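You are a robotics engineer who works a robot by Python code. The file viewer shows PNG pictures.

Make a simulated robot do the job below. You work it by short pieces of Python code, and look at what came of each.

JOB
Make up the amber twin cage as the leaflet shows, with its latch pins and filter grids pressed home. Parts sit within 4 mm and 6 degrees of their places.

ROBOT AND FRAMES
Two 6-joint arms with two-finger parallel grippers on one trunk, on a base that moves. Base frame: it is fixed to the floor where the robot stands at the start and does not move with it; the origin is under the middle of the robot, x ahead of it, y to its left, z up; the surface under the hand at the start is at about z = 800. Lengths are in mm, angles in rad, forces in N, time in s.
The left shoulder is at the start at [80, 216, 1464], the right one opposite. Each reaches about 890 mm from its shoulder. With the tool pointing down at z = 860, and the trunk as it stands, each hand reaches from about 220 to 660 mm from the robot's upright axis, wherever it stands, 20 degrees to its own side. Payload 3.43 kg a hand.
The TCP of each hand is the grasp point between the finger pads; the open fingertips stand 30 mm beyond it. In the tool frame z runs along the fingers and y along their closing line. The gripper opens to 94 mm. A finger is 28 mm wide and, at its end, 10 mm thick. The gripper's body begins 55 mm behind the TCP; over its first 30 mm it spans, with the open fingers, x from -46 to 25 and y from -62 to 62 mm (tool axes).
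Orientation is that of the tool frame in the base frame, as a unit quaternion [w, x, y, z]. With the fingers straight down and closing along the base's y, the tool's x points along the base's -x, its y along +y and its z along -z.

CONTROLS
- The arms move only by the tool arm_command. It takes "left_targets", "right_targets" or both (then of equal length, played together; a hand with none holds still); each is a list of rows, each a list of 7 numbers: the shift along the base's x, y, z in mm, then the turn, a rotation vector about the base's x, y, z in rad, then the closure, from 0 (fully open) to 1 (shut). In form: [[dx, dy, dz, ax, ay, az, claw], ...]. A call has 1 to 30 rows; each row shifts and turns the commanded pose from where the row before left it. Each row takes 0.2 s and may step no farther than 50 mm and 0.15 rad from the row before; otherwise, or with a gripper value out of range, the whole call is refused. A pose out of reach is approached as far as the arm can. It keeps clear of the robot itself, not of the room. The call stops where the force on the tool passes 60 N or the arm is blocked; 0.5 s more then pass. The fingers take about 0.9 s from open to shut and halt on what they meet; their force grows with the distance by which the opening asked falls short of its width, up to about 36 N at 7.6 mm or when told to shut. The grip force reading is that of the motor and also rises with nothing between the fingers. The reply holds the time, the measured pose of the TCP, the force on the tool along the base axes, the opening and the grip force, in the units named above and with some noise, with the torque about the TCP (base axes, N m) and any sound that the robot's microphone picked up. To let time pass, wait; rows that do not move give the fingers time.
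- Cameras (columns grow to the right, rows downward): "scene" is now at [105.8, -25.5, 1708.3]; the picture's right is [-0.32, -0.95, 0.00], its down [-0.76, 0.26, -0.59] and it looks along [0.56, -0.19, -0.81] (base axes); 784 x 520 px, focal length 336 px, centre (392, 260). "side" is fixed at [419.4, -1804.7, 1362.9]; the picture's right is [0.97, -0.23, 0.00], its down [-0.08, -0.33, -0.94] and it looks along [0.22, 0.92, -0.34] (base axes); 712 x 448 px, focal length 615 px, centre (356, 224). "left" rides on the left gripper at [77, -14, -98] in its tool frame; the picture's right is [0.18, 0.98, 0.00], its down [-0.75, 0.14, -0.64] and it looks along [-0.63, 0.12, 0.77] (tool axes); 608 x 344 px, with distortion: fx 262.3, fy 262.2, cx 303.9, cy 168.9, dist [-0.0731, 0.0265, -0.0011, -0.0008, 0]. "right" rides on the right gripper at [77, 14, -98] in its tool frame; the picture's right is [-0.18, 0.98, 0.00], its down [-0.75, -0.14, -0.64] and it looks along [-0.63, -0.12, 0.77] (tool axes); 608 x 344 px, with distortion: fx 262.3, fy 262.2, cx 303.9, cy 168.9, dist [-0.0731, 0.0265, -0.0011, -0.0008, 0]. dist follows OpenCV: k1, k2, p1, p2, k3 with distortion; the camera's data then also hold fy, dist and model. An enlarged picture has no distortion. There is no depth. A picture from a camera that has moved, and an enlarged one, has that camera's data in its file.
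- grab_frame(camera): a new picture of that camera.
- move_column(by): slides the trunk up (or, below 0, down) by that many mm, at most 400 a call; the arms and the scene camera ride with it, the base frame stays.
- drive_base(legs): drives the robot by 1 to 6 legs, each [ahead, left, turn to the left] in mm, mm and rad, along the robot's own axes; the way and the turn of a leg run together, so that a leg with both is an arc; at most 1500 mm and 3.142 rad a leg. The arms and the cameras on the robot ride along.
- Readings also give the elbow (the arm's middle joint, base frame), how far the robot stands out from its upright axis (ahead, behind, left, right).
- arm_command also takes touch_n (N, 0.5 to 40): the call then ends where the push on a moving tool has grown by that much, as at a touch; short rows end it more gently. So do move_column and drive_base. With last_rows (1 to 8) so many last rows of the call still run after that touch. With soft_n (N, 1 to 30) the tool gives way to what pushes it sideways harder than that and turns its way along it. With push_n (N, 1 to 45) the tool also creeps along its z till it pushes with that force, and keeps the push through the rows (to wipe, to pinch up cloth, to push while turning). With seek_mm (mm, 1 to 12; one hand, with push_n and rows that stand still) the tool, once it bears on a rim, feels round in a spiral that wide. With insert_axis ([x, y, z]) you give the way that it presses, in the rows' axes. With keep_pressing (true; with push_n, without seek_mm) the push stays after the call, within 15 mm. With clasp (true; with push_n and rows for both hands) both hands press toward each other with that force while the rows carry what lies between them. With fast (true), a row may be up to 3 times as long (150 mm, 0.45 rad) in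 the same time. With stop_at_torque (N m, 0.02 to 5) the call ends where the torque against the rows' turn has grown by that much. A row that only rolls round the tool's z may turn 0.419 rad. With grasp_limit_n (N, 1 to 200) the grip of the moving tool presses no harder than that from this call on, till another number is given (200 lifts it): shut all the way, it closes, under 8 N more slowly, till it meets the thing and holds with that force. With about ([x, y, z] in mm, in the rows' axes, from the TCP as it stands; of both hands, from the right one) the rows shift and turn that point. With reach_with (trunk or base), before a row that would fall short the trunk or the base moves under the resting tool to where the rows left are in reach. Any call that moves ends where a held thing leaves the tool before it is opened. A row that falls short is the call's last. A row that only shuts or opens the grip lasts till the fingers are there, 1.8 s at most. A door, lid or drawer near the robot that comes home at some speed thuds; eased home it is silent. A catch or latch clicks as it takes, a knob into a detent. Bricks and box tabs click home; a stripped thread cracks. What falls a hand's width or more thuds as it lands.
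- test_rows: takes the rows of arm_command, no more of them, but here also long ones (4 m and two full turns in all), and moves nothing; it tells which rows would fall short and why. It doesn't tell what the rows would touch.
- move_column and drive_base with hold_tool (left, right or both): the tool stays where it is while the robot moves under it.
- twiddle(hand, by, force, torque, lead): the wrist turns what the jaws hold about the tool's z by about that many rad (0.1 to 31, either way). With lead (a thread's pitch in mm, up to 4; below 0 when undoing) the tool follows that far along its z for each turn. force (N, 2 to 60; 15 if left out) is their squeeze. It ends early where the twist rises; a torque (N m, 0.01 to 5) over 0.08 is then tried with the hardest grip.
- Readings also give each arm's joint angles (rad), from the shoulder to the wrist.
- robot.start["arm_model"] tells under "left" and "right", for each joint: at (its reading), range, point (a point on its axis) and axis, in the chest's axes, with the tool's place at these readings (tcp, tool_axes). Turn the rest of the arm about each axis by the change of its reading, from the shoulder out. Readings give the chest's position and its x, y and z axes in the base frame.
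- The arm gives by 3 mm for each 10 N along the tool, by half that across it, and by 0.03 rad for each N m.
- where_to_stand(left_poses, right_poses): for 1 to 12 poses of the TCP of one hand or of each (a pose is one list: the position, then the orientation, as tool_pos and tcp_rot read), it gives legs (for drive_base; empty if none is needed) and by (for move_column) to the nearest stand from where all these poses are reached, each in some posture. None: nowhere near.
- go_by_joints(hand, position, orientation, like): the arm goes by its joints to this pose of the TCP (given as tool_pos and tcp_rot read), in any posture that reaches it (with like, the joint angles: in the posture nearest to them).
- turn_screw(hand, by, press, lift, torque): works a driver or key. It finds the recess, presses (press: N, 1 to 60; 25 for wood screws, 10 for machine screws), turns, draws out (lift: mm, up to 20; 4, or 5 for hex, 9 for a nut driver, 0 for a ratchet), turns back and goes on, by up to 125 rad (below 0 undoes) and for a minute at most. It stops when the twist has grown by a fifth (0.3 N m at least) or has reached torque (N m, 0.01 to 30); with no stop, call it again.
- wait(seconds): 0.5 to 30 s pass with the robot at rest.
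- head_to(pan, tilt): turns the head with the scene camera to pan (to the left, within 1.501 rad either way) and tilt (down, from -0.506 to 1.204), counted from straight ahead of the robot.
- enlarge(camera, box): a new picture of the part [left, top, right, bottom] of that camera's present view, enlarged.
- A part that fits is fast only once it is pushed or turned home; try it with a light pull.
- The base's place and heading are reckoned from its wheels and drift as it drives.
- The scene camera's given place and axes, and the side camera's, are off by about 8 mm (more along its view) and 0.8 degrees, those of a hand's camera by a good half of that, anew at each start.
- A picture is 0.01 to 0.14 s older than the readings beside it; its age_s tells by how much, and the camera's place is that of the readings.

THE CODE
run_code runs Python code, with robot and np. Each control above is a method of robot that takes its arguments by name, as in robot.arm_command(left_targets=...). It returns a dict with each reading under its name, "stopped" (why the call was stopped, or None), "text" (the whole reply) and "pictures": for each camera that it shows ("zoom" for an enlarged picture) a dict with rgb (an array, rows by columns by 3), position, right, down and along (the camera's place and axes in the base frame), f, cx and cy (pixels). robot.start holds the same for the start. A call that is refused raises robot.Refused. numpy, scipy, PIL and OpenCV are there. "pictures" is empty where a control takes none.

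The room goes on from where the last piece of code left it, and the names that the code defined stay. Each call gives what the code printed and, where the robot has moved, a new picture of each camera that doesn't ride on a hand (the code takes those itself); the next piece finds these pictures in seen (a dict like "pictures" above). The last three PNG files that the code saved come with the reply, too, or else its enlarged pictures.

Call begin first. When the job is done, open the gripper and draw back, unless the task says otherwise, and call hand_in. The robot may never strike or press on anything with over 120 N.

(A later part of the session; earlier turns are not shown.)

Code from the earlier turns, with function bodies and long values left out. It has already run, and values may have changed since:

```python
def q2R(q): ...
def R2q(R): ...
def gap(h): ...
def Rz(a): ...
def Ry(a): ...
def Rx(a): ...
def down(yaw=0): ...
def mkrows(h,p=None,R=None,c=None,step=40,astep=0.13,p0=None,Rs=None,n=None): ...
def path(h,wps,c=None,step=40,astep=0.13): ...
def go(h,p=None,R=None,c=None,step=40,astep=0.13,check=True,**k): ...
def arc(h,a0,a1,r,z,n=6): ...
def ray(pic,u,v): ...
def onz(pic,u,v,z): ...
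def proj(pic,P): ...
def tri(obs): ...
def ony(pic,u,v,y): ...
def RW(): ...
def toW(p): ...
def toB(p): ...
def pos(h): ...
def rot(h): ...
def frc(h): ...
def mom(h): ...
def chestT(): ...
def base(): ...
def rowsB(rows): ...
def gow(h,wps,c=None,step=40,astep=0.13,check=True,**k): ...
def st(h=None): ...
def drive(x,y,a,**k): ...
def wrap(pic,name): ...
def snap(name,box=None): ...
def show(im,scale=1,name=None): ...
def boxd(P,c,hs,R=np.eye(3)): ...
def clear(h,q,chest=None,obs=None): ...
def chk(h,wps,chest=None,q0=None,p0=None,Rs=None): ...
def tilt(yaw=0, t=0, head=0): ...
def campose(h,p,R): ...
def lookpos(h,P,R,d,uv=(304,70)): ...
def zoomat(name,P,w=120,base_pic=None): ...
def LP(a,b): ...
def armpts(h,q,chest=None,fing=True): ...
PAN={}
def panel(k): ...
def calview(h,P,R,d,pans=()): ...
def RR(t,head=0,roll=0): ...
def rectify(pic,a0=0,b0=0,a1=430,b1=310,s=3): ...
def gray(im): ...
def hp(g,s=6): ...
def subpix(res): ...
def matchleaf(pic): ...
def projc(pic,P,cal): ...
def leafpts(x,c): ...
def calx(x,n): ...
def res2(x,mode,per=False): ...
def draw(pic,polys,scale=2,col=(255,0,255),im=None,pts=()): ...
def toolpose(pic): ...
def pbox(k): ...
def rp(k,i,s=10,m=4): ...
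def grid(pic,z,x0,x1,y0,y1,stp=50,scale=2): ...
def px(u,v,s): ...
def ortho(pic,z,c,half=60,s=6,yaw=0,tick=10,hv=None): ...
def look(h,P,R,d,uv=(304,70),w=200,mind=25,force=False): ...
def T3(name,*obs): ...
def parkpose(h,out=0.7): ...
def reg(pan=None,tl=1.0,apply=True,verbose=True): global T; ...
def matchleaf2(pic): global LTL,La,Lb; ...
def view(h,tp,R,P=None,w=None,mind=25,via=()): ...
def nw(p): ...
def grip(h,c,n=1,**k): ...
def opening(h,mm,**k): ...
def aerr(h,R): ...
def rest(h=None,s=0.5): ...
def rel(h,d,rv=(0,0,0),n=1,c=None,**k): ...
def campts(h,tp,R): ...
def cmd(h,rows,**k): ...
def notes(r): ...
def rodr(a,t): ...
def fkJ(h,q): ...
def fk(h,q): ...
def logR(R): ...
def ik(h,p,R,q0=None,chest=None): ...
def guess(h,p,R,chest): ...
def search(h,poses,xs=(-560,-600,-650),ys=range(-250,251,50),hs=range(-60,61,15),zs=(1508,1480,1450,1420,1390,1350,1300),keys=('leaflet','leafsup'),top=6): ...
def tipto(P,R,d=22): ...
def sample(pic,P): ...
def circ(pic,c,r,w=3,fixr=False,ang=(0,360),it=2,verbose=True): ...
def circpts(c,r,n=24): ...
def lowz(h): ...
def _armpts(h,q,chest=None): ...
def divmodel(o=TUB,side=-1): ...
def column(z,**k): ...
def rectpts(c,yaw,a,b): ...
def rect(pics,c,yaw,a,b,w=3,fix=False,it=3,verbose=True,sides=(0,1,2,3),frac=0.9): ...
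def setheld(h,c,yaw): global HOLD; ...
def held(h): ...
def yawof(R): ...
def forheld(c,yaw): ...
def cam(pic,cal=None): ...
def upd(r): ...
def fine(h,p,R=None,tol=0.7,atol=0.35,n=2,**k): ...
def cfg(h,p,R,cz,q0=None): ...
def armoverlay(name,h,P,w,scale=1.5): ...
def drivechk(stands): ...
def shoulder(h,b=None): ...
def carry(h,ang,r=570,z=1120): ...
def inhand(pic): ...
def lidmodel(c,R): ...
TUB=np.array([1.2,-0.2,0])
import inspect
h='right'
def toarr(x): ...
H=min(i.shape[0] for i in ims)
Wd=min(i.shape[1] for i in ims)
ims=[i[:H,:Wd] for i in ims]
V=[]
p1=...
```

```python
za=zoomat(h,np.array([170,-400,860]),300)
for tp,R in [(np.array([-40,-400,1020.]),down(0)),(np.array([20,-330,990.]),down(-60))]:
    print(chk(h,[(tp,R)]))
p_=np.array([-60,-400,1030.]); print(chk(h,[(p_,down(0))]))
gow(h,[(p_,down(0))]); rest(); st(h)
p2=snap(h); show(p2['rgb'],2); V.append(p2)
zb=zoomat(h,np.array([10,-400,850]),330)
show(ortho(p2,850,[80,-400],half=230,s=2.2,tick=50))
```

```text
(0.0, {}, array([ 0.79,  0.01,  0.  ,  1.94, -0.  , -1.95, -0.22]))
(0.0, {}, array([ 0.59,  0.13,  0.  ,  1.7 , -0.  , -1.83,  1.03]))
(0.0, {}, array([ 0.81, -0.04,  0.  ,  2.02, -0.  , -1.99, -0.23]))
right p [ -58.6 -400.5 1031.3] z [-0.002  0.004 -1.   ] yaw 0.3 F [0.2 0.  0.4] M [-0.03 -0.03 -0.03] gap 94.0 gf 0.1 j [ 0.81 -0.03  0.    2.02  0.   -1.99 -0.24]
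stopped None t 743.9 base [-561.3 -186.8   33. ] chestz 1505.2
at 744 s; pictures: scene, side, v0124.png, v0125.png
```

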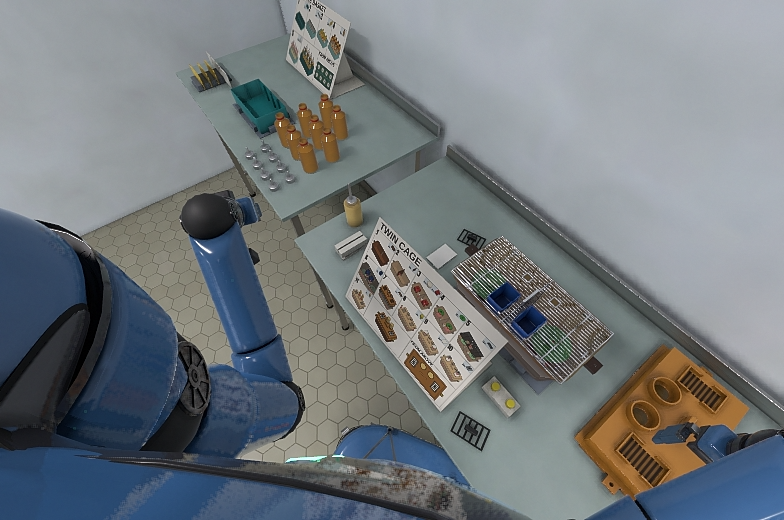

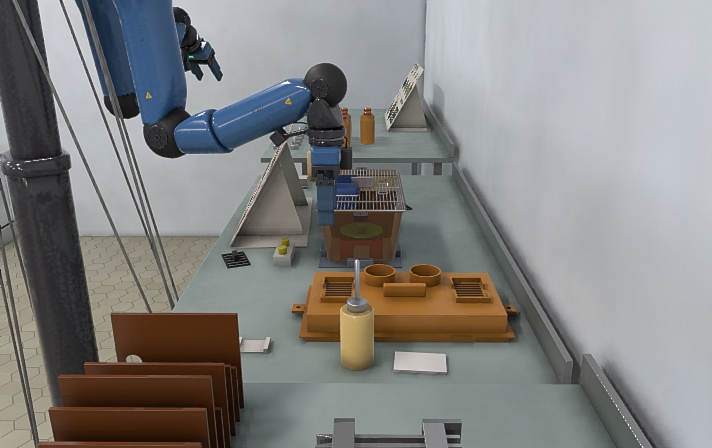

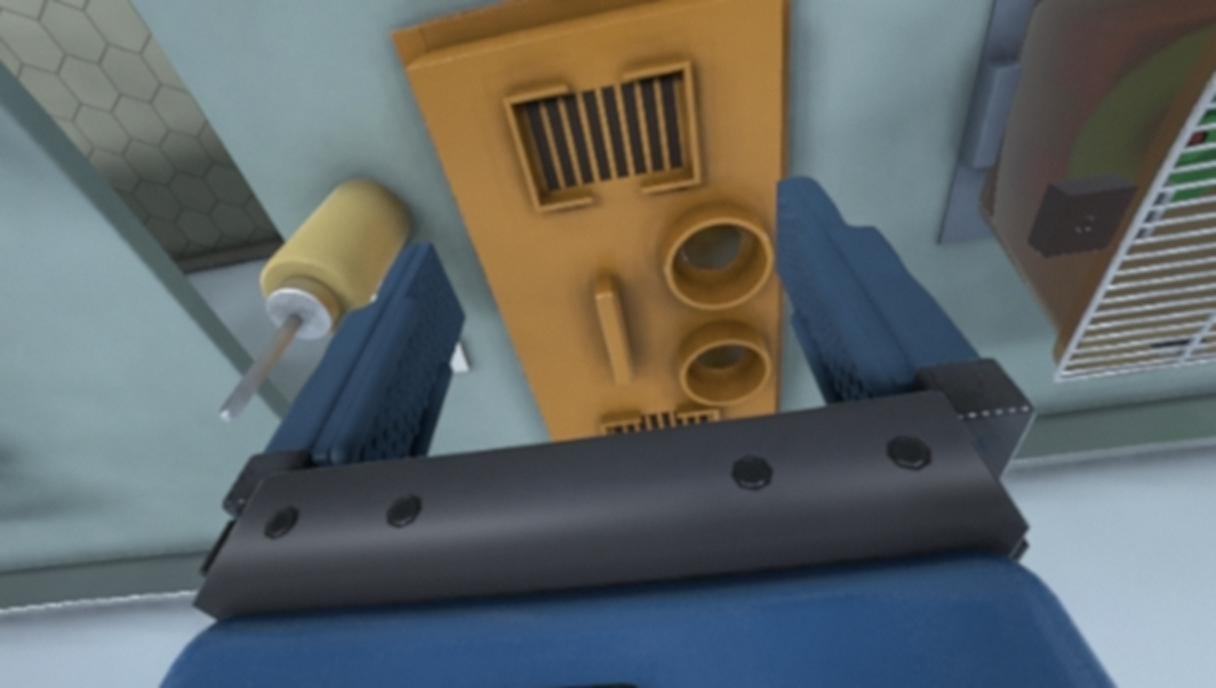

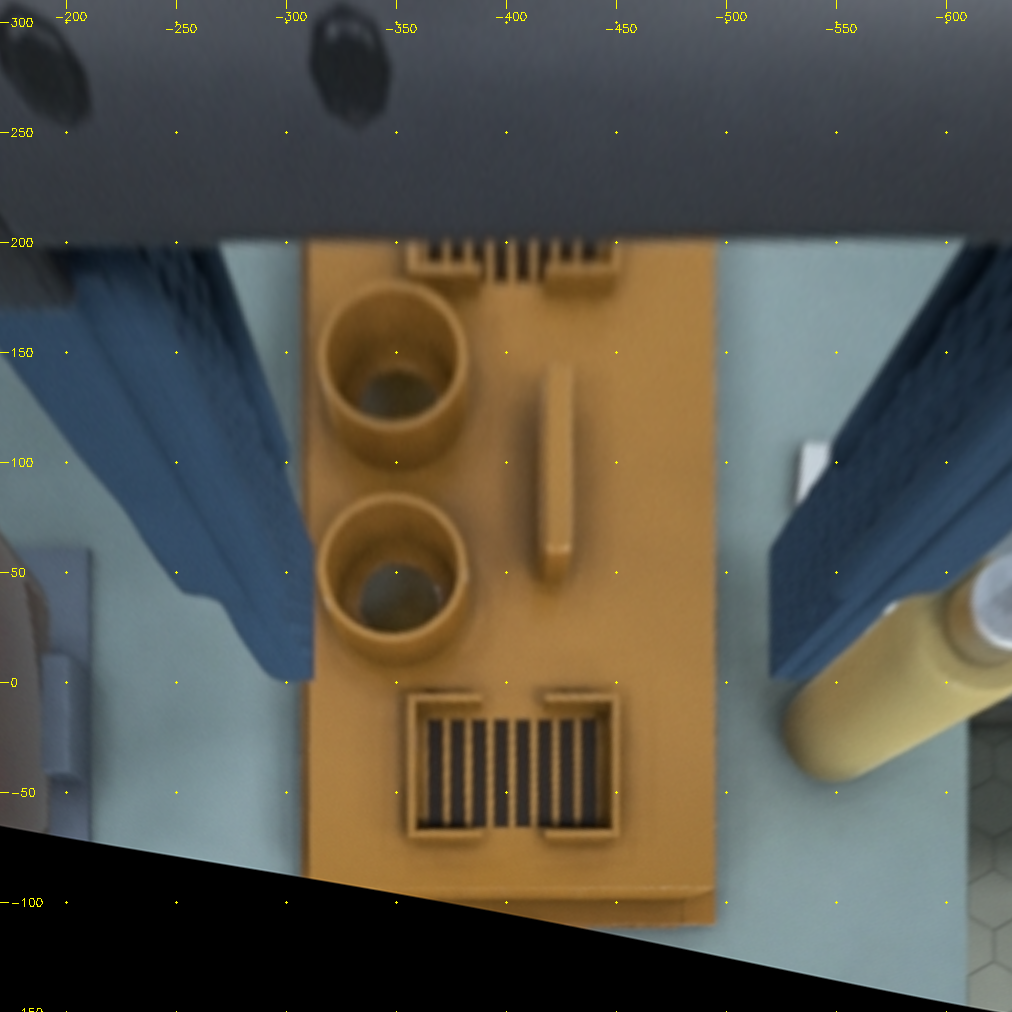

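```python
zs_=snap('side',[280,255,530,365]); show(zs_['rgb'],1.5)
p_=np.array([-135,-400,925.]); R=tilt(0,20,0)
print(R[:,2]); print(chk(h,[(np.array([-120,-400,1000.]),down(0)),(p_,down(0))]))
print(chk(h,[(np.array([-120,-400,1000.]),down(0)),(p_,R)]))
```

```text
[ 0.34202014  0.         -0.93969262]
(0.0, {'top': 43}, array([ 0.87, -0.27,  0.  ,  1.91, -0.  , -1.64, -0.3 ]))
(0.0, {'top': 38}, array([ 0.98, -0.45,  0.  ,  2.  ,  0.14, -1.22, -0.43]))
at 744 s; pictures: v0126.png
```

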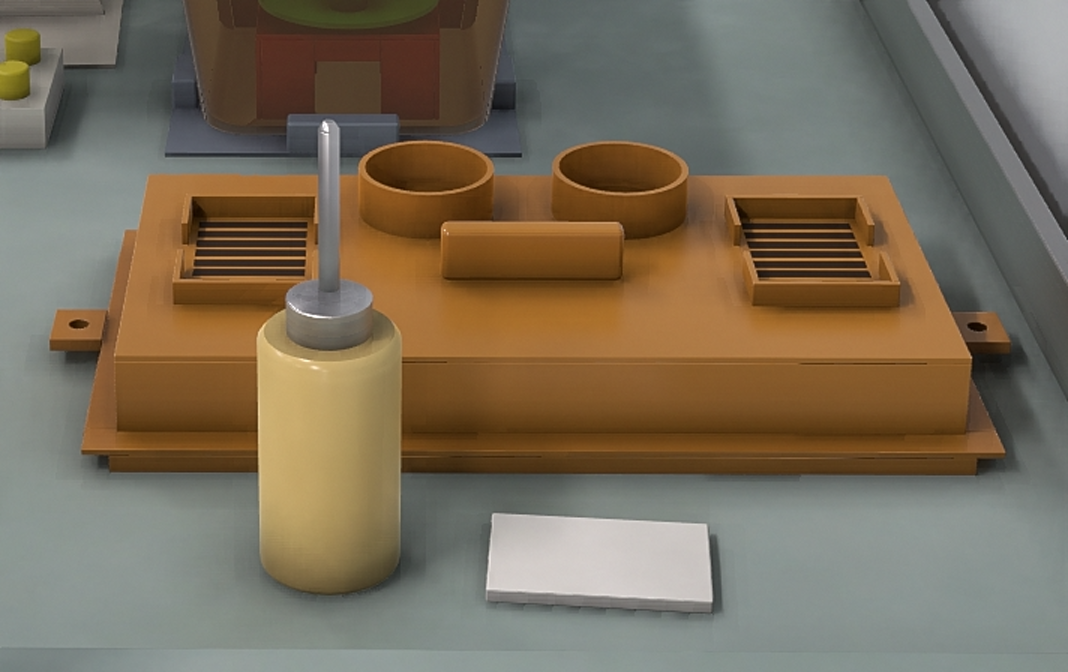

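```python
gow(h,[(np.array([-120,-400,1000.]),down(0)),(np.array([-140,-400,935.]),down(0))]); rest(); st(h)
p3=snap(h); show(p3['rgb'],2); V.append(p3)
zc=zoomat(h,np.array([-115,-402,812]),200); show(zc['rgb'],2)
show(ortho(p3,813,[-100,-402],half=130,s=4,tick=20))
```

```text
Traceback (most recent call last):
  File "code126", line 1, in <module>
    gow(h,[(np.array([-120,-400,1000.]),down(0)),(np.array([-140,-400,935.]),down(0))]); rest(); st(h)
    ~~~^^^^^^^^^^^^^^^^^^^^^^^^^^^^^^^^^^^^^^^^^^^^^^^^^^^^^^^^^^^^^^^^^^^^^^^^^^^^^^^^
  File "code11", line 35, in gow
    if 'fall short' in t: raise Exception(t)
                          ^^^^^^^^^^^^^^^^^^
Exception: right hand would fall short: row 3, 4 (row 3: the arm would meet the robot's body; short by 27.0 mm and 0.0 rad; no clear posture reaches the last pose from here; it does with the base 71.0 mm ahead and 71.0 to the left; it does with the tool turned by [-0.14, 0.227, 0.0] rad about the base axes; with reach_with the robot looks for a place from which the rows are in reach)
at 744 s; pictures: scene, side
```

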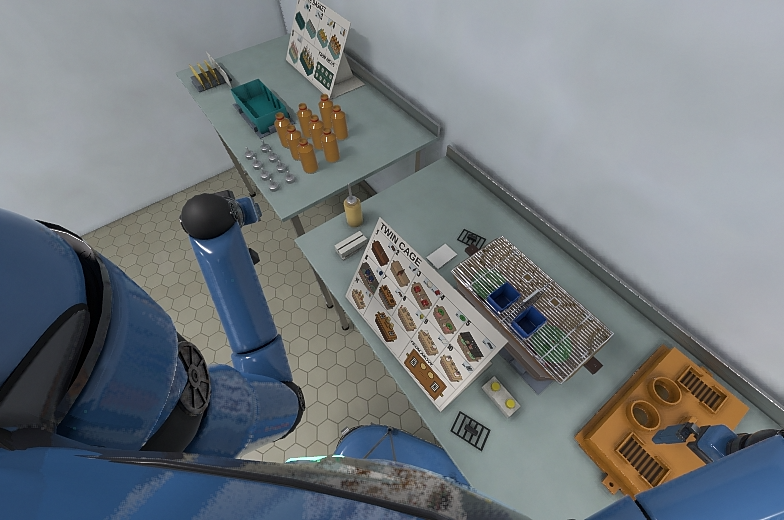

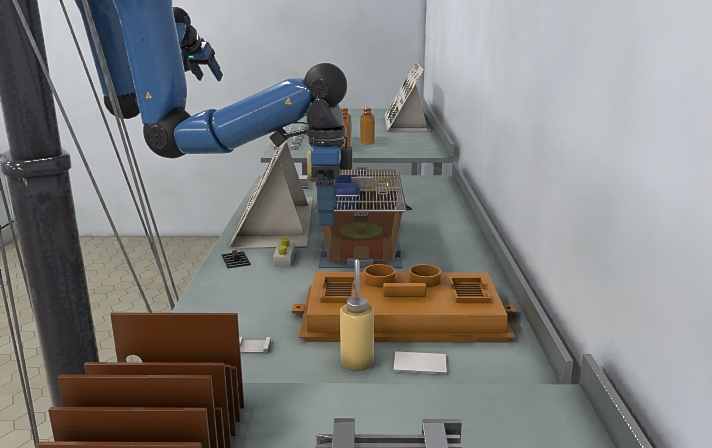

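```python
try:
    gow(h,[(np.array([-75,-390,960.]),down(0)),(np.array([-90,-385,925.]),down(0))]); rest(); st(h)
except Exception as e: print(e)
p3=snap(h); show(p3['rgb'],2); V.append(p3)
show(ortho(p3,813,[-80,-402],half=130,s=4,tick=20))
W_=[(np.array([82,-420.5,930.]),down(0)),(np.array([82,-420.5,884.]),down(0)),(np.array([82,-420.5,1055.]),down(0)),(np.array([70,-280,1055.]),down(0)),(np.array([52,-250,1055.]),down(-90)),(np.array([-17,0,1055.]),down(-90)),(np.array([-17,0,1016.]),down(-90))]
for i in range(1,len(W_)+1): print(chk(h,W_[:i]))
print([j['range'] for j in robot.start['arm_model']['right']['joints']] if 'joints' in robot.start['arm_model']['right'] else robot.start['arm_model']['right'])
```

```text
right p [ -90.4 -383.8  925. ] z [ 0.004 -0.004 -1.   ] yaw -0.2 F [ 0.2 -0.3  1.1] M [ 0.   -0.01 -0.01] gap 94.0 gf 0.1 j [ 0.78 -0.17  0.    1.82  0.   -1.65 -0.2 ]
stopped None t 745.5 base [-561.3 -186.8   33. ] chestz 1504.6
(0.0, {'top': 14}, array([ 0.78,  0.34,  0.  ,  1.22,  0.  , -1.56, -0.2 ]))
(0.0, {'table': 52, 'top': -28}, array([ 0.78,  0.37,  0.  ,  1.02,  0.  , -1.4 , -0.2 ]))
(0.0, {'table': 52, 'top': -28}, array([ 0.78,  0.36,  0.  ,  1.58,  0.  , -1.94, -0.2 ]))
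(0.0, {'table': 52, 'top': -28}, array([ 0.48,  0.31,  0.  ,  1.66,  0.  , -1.97,  0.1 ]))
(0.0, {'table': 52, 'top': -28}, array([ 0.4 ,  0.27,  0.  ,  1.71,  0.  , -1.99,  1.74]))
(0.0, {'table': 52, 'top': -28}, array([-0.15,  0.4 ,  0.  ,  1.52,  0.  , -1.92,  2.3 ]))
(0.0, {'table': 52, 'tub': 42, 'top': -28}, array([-0.15,  0.38,  0.  ,  1.42,  0.  , -1.81,  2.3 ]))
{'at': [0.65956, 0.17331, 0.0, 1.80537, 0.00052, -1.97833, -0.65764], 'range': [[-1.8675, 1.8675], [-1.15192, 2.16421], [0.0, 0.0], [0.03491, 2.56563], [-2.86234, 2.86234], [-2.00713, 2.00713], [-3.00197, 3.00197]], 'point': [[79.7, -215.5, 102.1], [79.7, -215.5, 0.3], [94.5, -227.0, -106.8], [158.0, -276.2, -350.3], [243.3, -342.3, -344.0], [399.9, -463.8, -258.3], [400.0, -463.8, -328.3]], 'axis': [[0.0002, -0.0001, -1.0], [-0.6127, -0.7903, 0.0], [0.0, 0.0, 0.0], [-0.6127, -0.7903, 0.0], [0.7254, -0.5624, 0.3969], [-0.6126, -0.7904, -0.0005], [0.0009, 0.0, -1.0]], 'slides': [False, False, False, False, False, False, False], 'tcp': [400.1, -463.8, -463.3], 'tool_axes': [[-1.0, 0.0016, -0.0009], [0.0016, 1.0, 0.0], [0.0009, 0.0, -1.0]]}
at 745 s; pictures: scene, side, v0127.png, v0128.png
```

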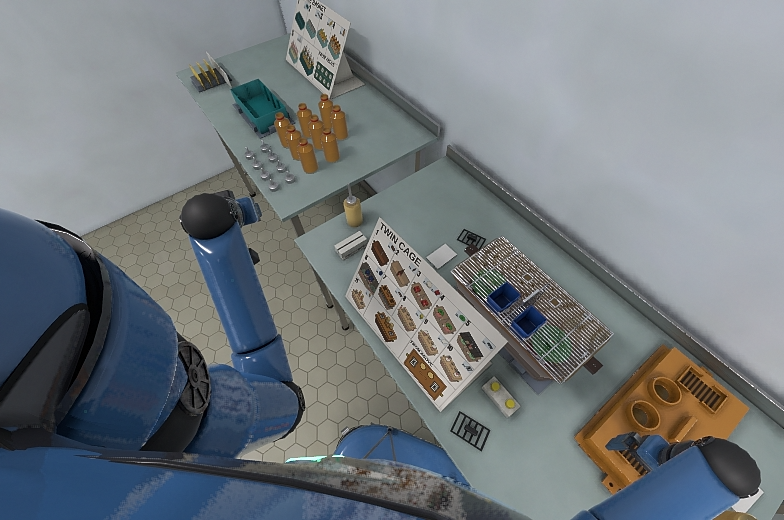

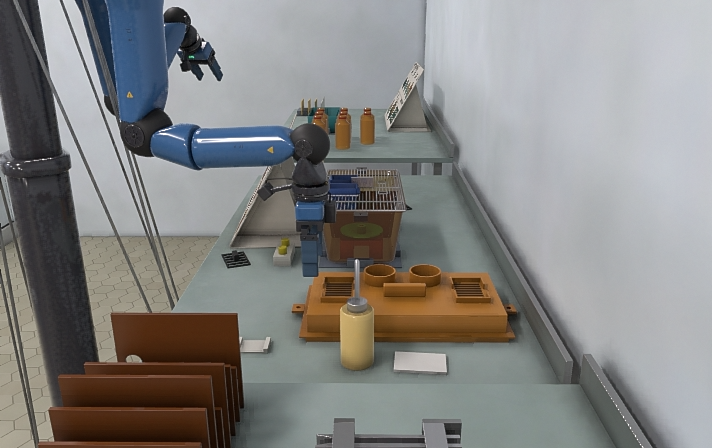

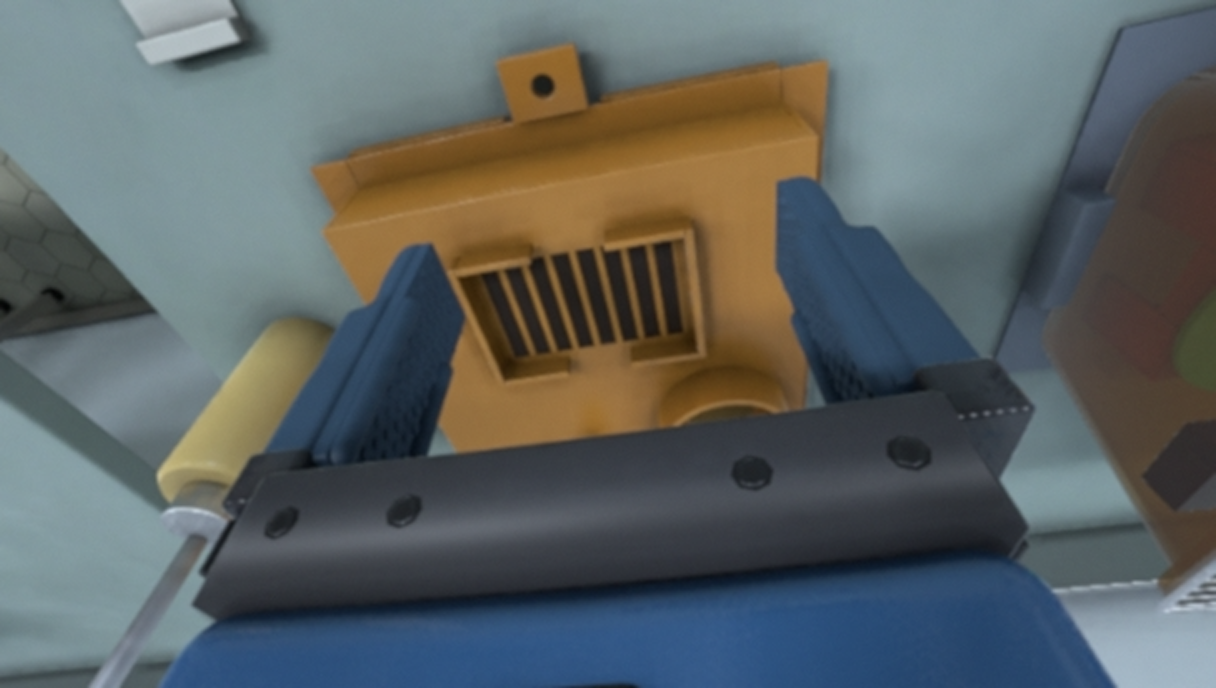

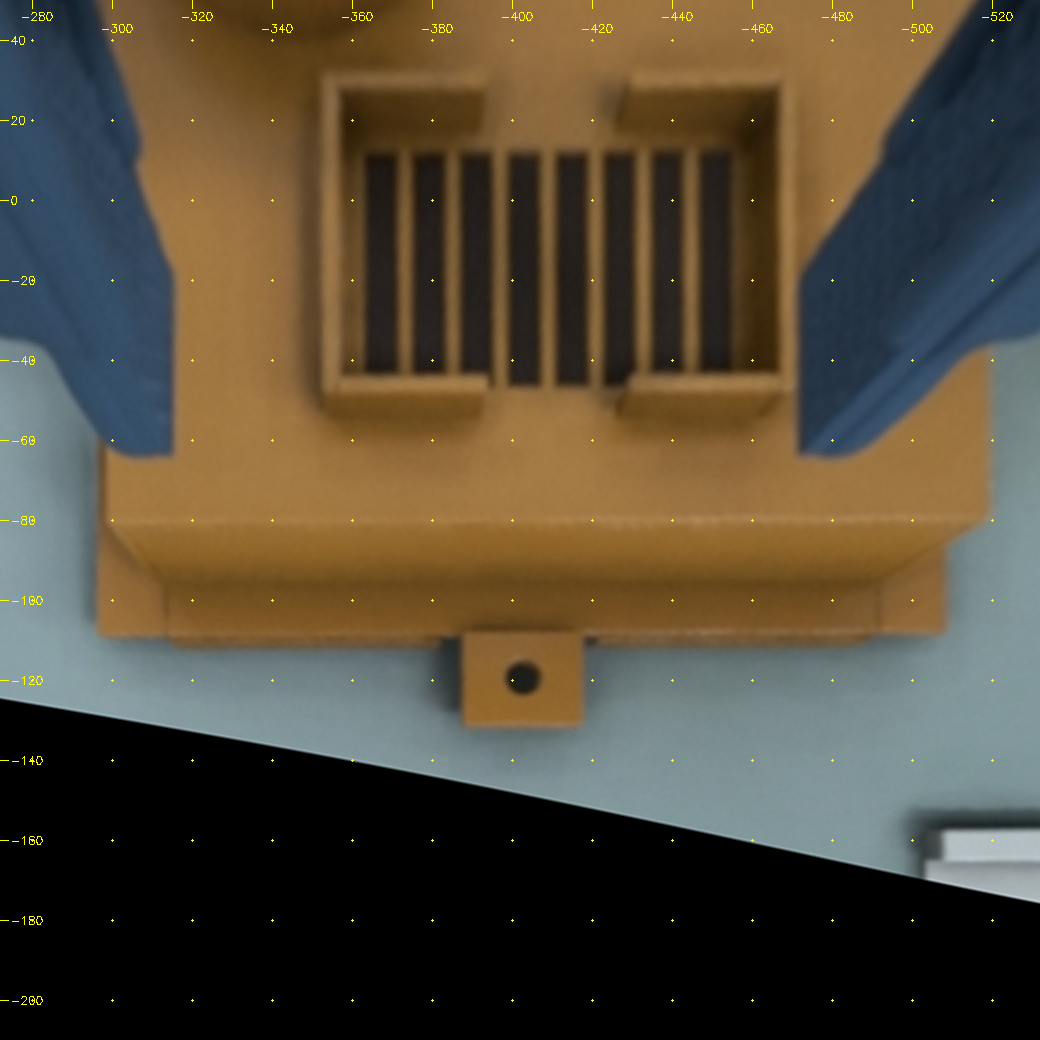

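```python
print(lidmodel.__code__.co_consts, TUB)
print(chk(h,[(np.array([-60,-380,1030.]),down(0)),(np.array([0,-140,1030.]),down(-90))]))
gow(h,[(np.array([-60,-380,1030.]),down(0)),(np.array([14,-165,1020.]),down(-90))]); rest(); st(h)
q1=snap(h); show(q1['rgb'],2)
zq1=zoomat(h,np.array([0,-200,938]),150)
show(ortho(q1,941,[0,-190],half=125,s=4,tick=20))
show(ortho(zq1,938,[0,-200],half=30,s=12,tick=5))
```

```text
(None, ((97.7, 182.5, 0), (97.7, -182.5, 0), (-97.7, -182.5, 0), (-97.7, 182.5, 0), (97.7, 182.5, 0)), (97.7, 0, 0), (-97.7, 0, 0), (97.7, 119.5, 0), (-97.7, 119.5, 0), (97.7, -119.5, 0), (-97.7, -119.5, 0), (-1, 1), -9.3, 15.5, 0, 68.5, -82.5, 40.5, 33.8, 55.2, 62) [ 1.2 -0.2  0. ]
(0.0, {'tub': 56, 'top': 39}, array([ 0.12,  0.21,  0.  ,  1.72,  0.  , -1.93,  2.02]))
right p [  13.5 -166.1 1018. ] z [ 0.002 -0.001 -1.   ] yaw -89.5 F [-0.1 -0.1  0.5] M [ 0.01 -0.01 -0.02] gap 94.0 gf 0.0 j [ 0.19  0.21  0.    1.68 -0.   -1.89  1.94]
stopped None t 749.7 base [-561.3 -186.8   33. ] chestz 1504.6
at 750 s; pictures: scene, side, v0129.png, v0130.png, v0131.png
```

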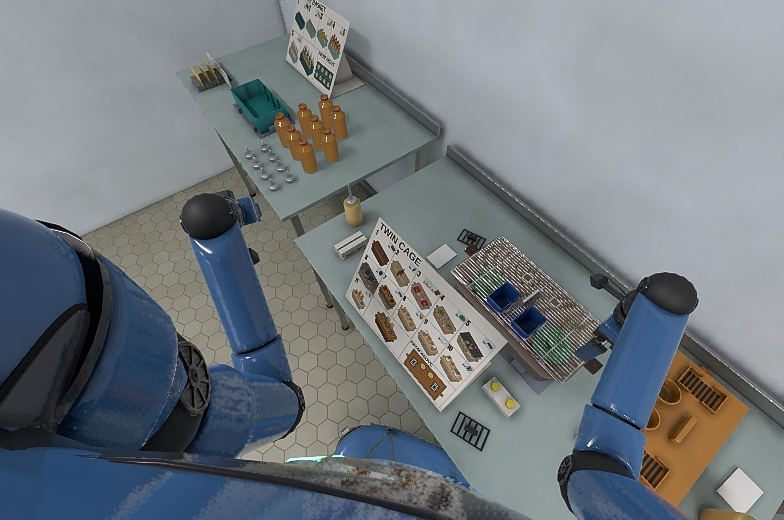

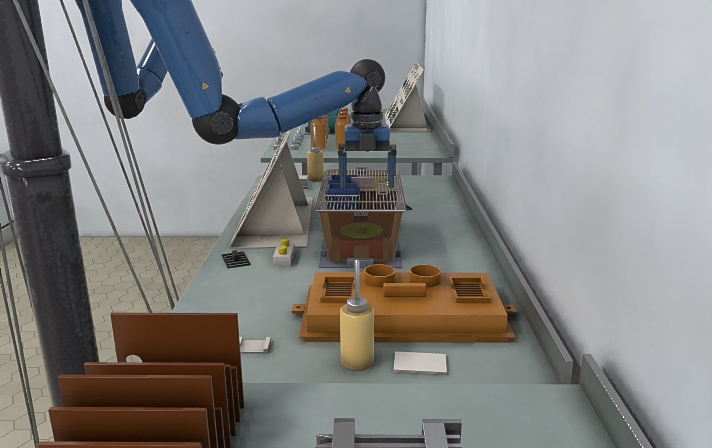

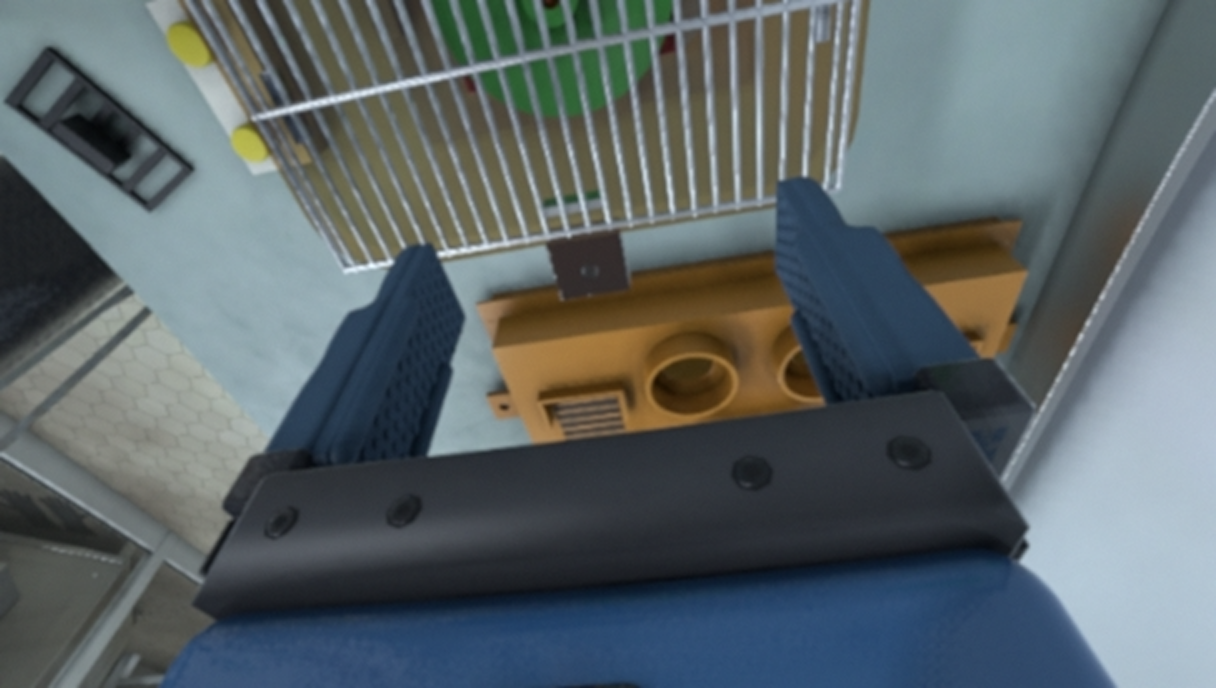

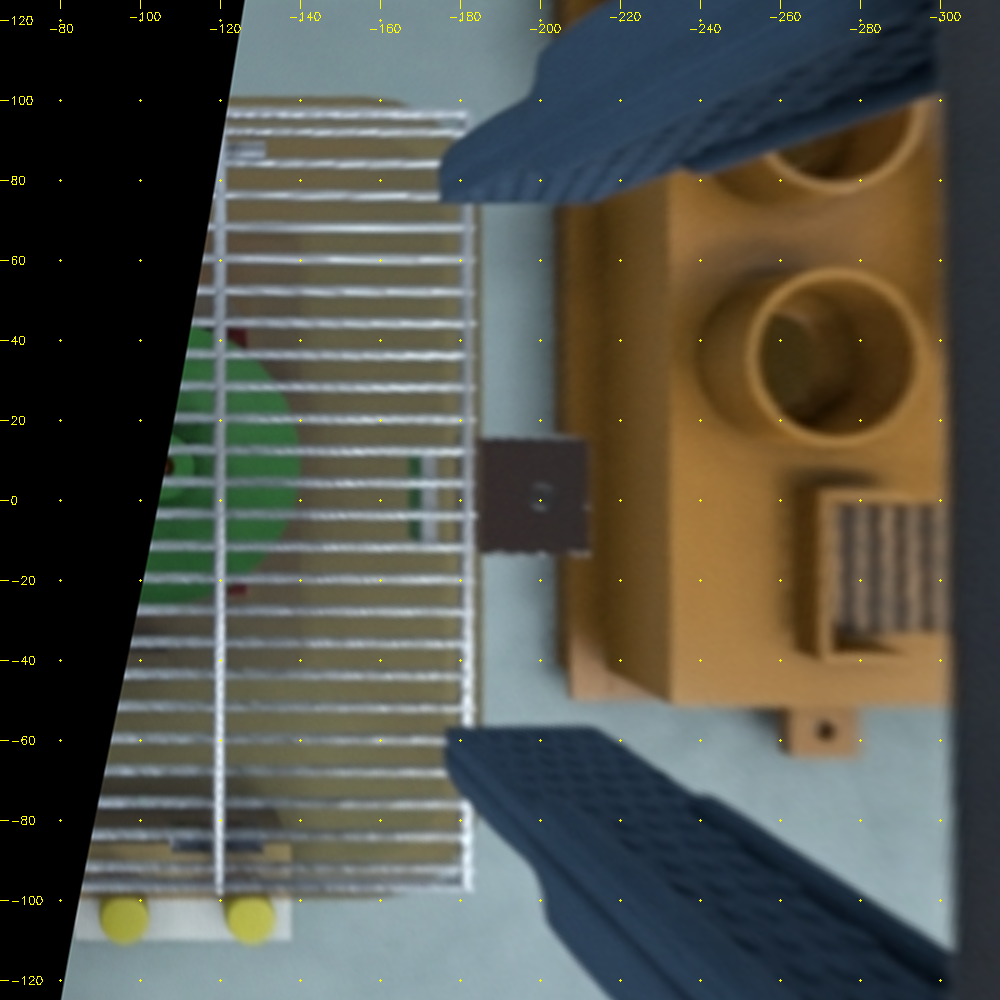

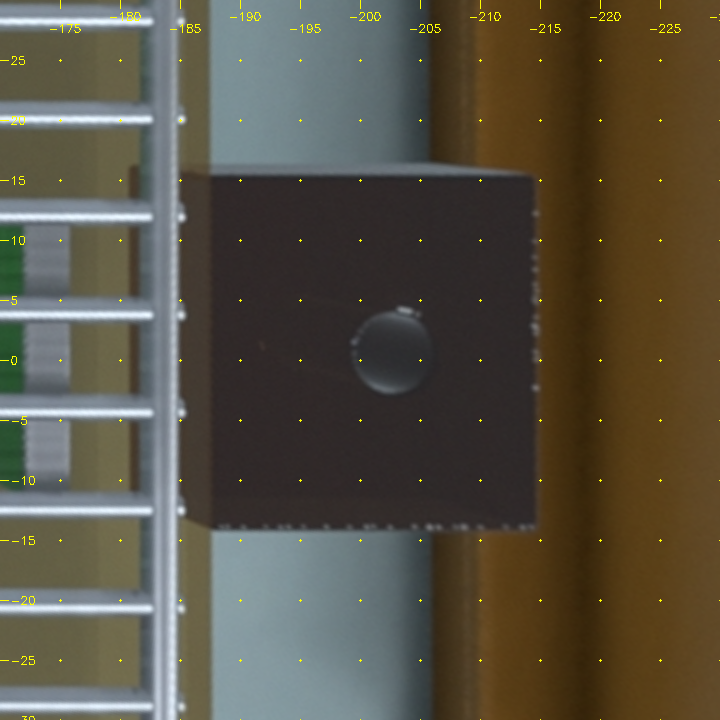

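```python
w=[(np.array([14,-100,1030.]),down(-90)),(np.array([14,235,1025.]),down(-90))]
print(chk(h,w))
e,cl,q=chk(h,w)
if e<1 and min([v for k,v in cl.items() if k!='tub']+[99])>25:
    gow(h,w); rest(); st(h)
    q2=snap(h); show(q2['rgb'],2)
    zq2=zoomat(h,np.array([0,200,938]),150)
    show(ortho(q2,941,[0,170],half=125,s=4,tick=20))
    show(ortho(zq2,938,[0,200],half=30,s=12,tick=5))
```

```text
(135.1, {'tub': 48}, array([-0.38,  1.09,  0.  ,  0.2 ,  0.  , -1.27,  2.53]))
at 750 s; pictures: none, as the robot has not moved
```

```python
w=[(np.array([0,-60,1040.]),down(-30)),(np.array([-15,110,1030.]),down(60))]
e,cl,q=chk(h,w); print(e,cl,q)
if e<1 and min([v for k,v in cl.items() if k!='tub']+[99])>25:
    gow(h,w); rest(); st(h)
    q2=snap(h); show(q2['rgb'],2)
    zq2=zoomat(h,np.array([0,200,938]),120)
    show(ortho(q2,941,[0,170],half=125,s=4,tick=20))
    show(ortho(zq2,938,[0,200],half=30,s=12,tick=5))
```

```text
0.0 {'tub': 47} [-0.3   0.65  0.    1.03  0.   -1.68 -0.18]
right p [ -14.6  111.2 1031.3] z [-0.002 -0.004 -1.   ] yaw 59.7 F [ 1.   0.4 -0.2] M [-0.    0.02 -0.02] gap 94.0 gf 0.1 j [-0.3   0.65  0.    1.03 -0.   -1.68 -0.17]
stopped None t 754.9 base [-561.3 -186.8   33. ] chestz 1504.6
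at 755 s; pictures: scene, side, v0132.png, v0133.png, v0134.png
```

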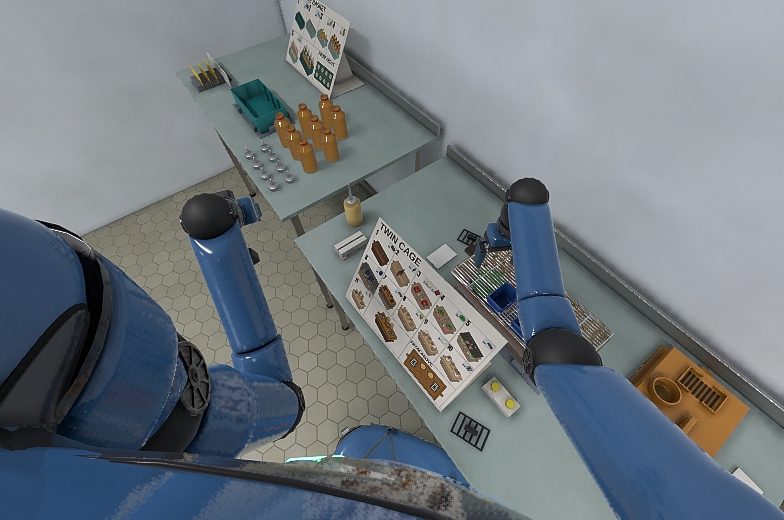

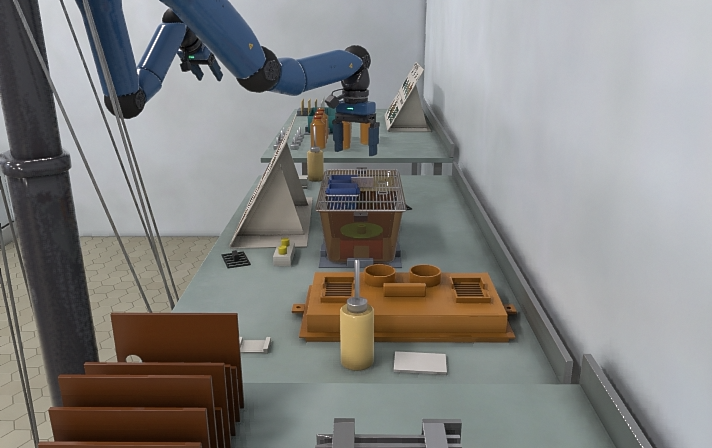

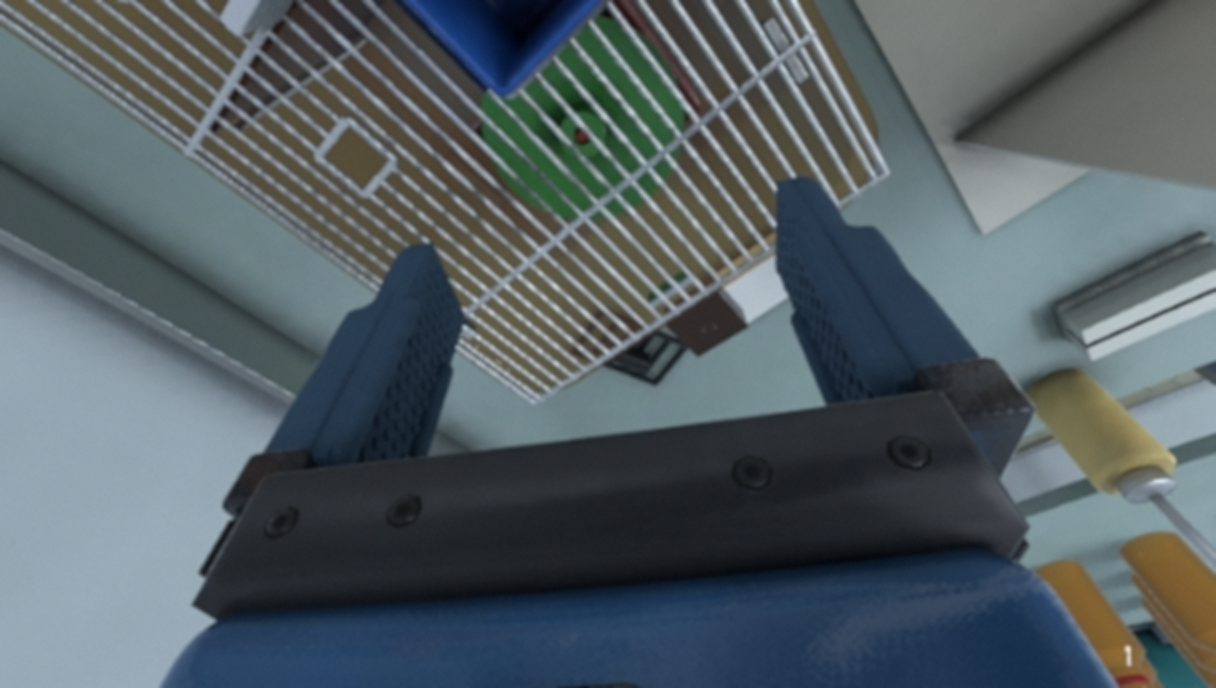

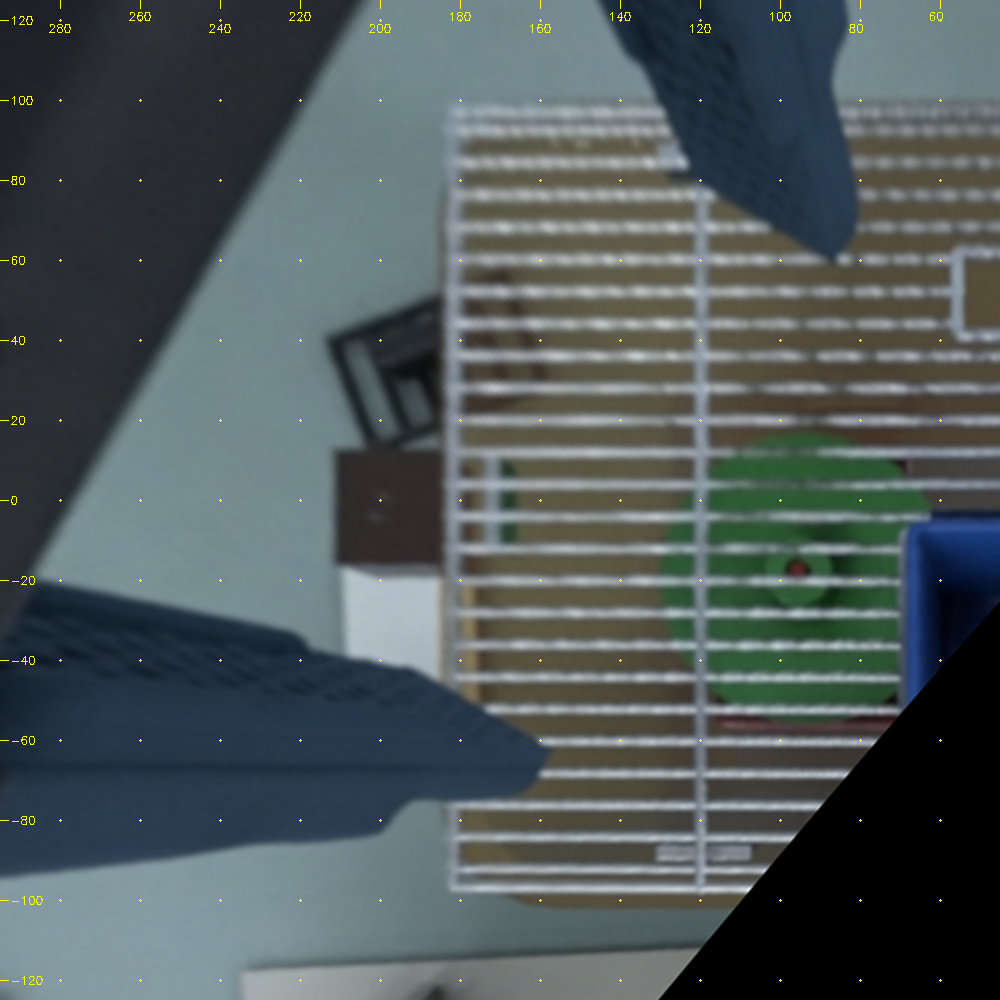

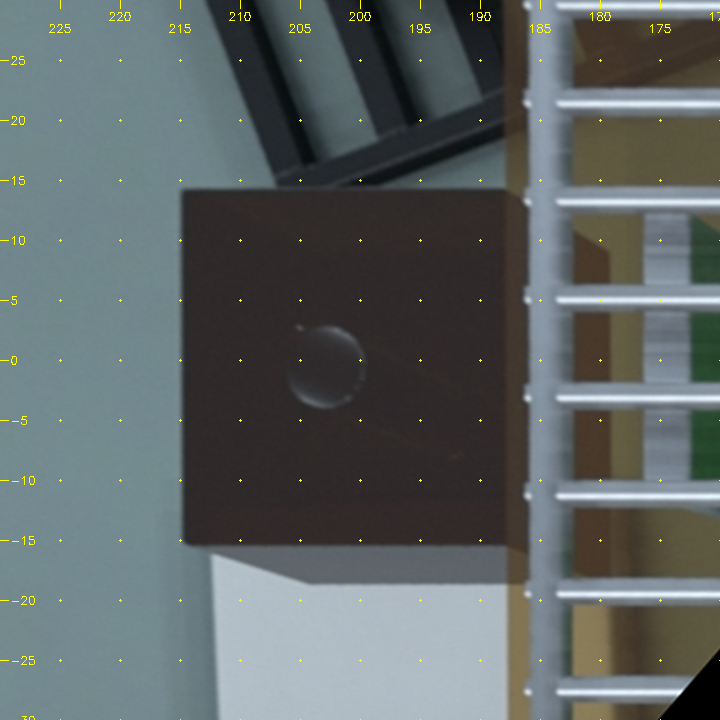

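```python
TUB=np.array([0.1,0.15,0.17])
gow(h,[(np.array([0,-60,1045.]),down(20)),(np.array([82.5,-420.4,1000.]),down(0.2))]); opening(h,36)
gow(h,[(np.array([82.5,-420.4,918.]),down(0.2))]); rest(); st(h)
p4=snap(h); show(p4['rgb'],2)
z4=zoomat(h,np.array([90,-420,873]),260)
show(ortho(z4,873.4,[90,-405],half=70,s=6,tick=10))
for w in [0]:
    circ(p4,np.array([126.6,-351.5,872.]),31.5,w=3)
```

```text
right p [  81.3 -420.6  918.6] z [-0.002  0.002 -1.   ] yaw -0.2 F [-0.4  0.3 -0.4] M [-0.01 -0.    0.  ] gap 35.6 gf 0.1 j [ 0.78  0.34  0.    1.18  0.   -1.53 -0.2 ]
stopped None t 762.6 base [-561.3 -186.8   33. ] chestz 1504.6
circ [ 125.02 -351.49  872.  ] r 30.51 inl 52
at 763 s; pictures: scene, side, v0135.png, v0136.png
```

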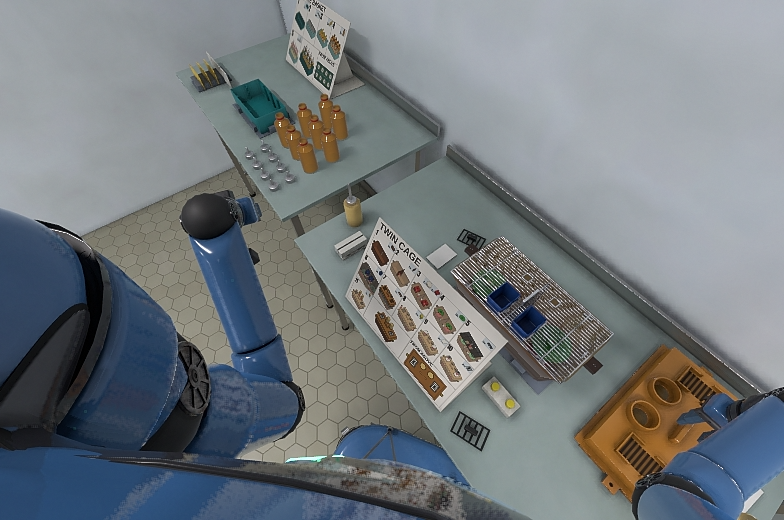

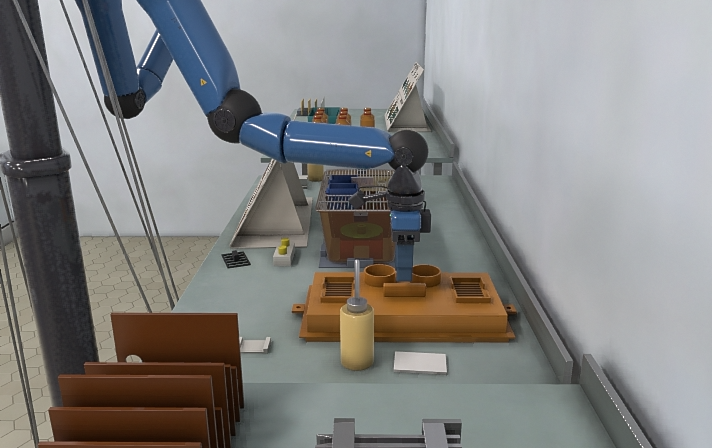

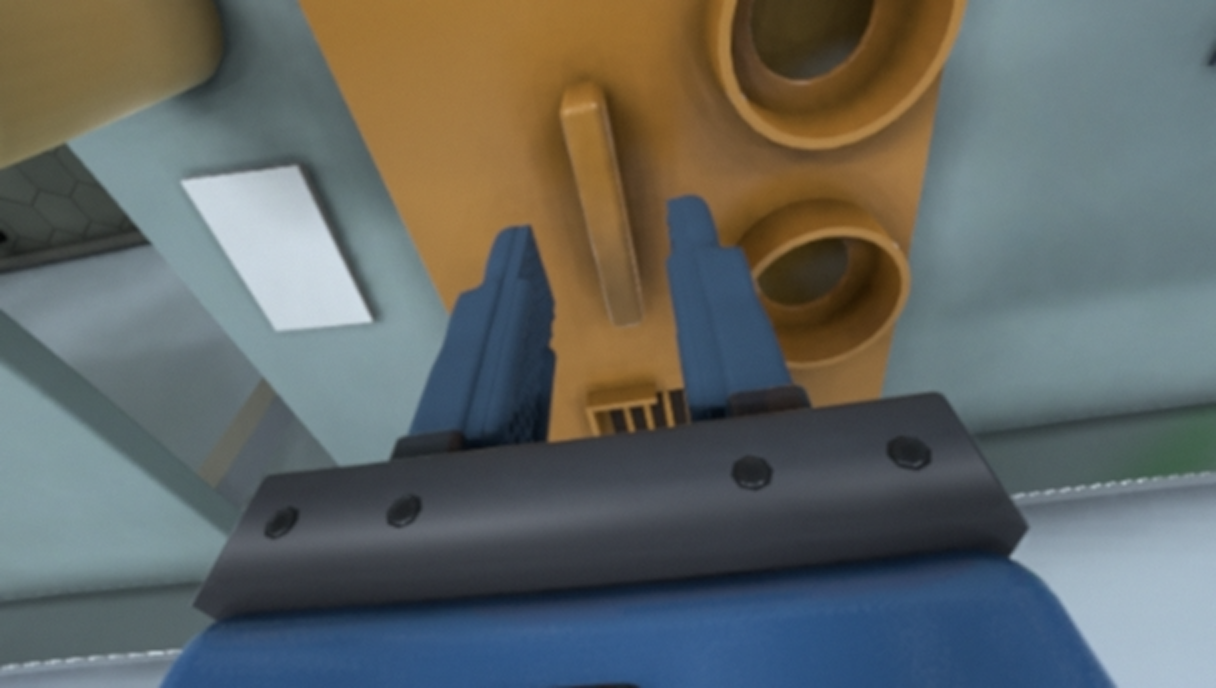

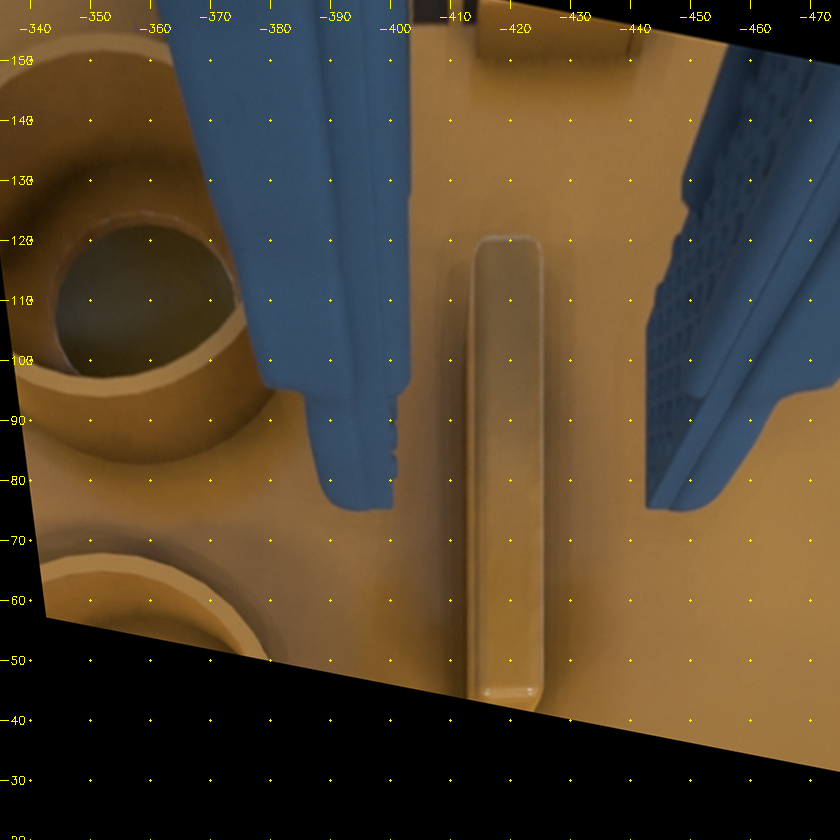

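```python
rel(h,[0,0,-26]); r=rel(h,[0,0,-16],n=8,touch_n=3); rest(); st(h); print(r['stopped'])
zt=pos(h)[2]
rel(h,[0,0,1.5]); rest(); st(h)
grip(h,1,grasp_limit_n=200); rest(); st(h)
p5=snap(h); show(p5['rgb'],2)
z5=zoomat(h,np.array([100,-405,873]),300)
show(ortho(z5,872.5,[90,-405],half=70,s=6,tick=10))
```

```text
right p [  82.8 -419.9  875.6] z [-0.002  0.002 -1.   ] yaw -0.2 F [ 0.1  0.5 -0.7] M [0.01 0.02 0.01] gap 35.6 gf 0.1 j [ 0.78  0.38  0.    0.99  0.   -1.37 -0.2 ]
stopped None t 765.7 base [-561.3 -186.8   33. ] chestz 1506.0
None
right p [  81.7 -420.3  879.4] z [-0.002  0.002 -1.   ] yaw -0.2 F [-0.4 -0.3 -0.1] M [ 0.01 -0.03  0.04] gap 35.6 gf 0.0 j [ 0.78  0.38  0.    1.    0.   -1.38 -0.2 ]
stopped None t 766.8 base [-561.3 -186.8   33. ] chestz 1506.0
right p [  82.1 -420.4  879.8] z [-0.002  0.002 -1.   ] yaw -0.1 F [-0.8  0.2 -0.2] M [-0.07 -0.02  0.06] gap 11.7 gf 35.9 j [ 0.78  0.38  0.    1.    0.   -1.38 -0.2 ]
stopped None t 768.2 base [-561.3 -186.8   33. ] chestz 1506.0
at 768 s; pictures: scene, side, v0137.png, v0138.png
```

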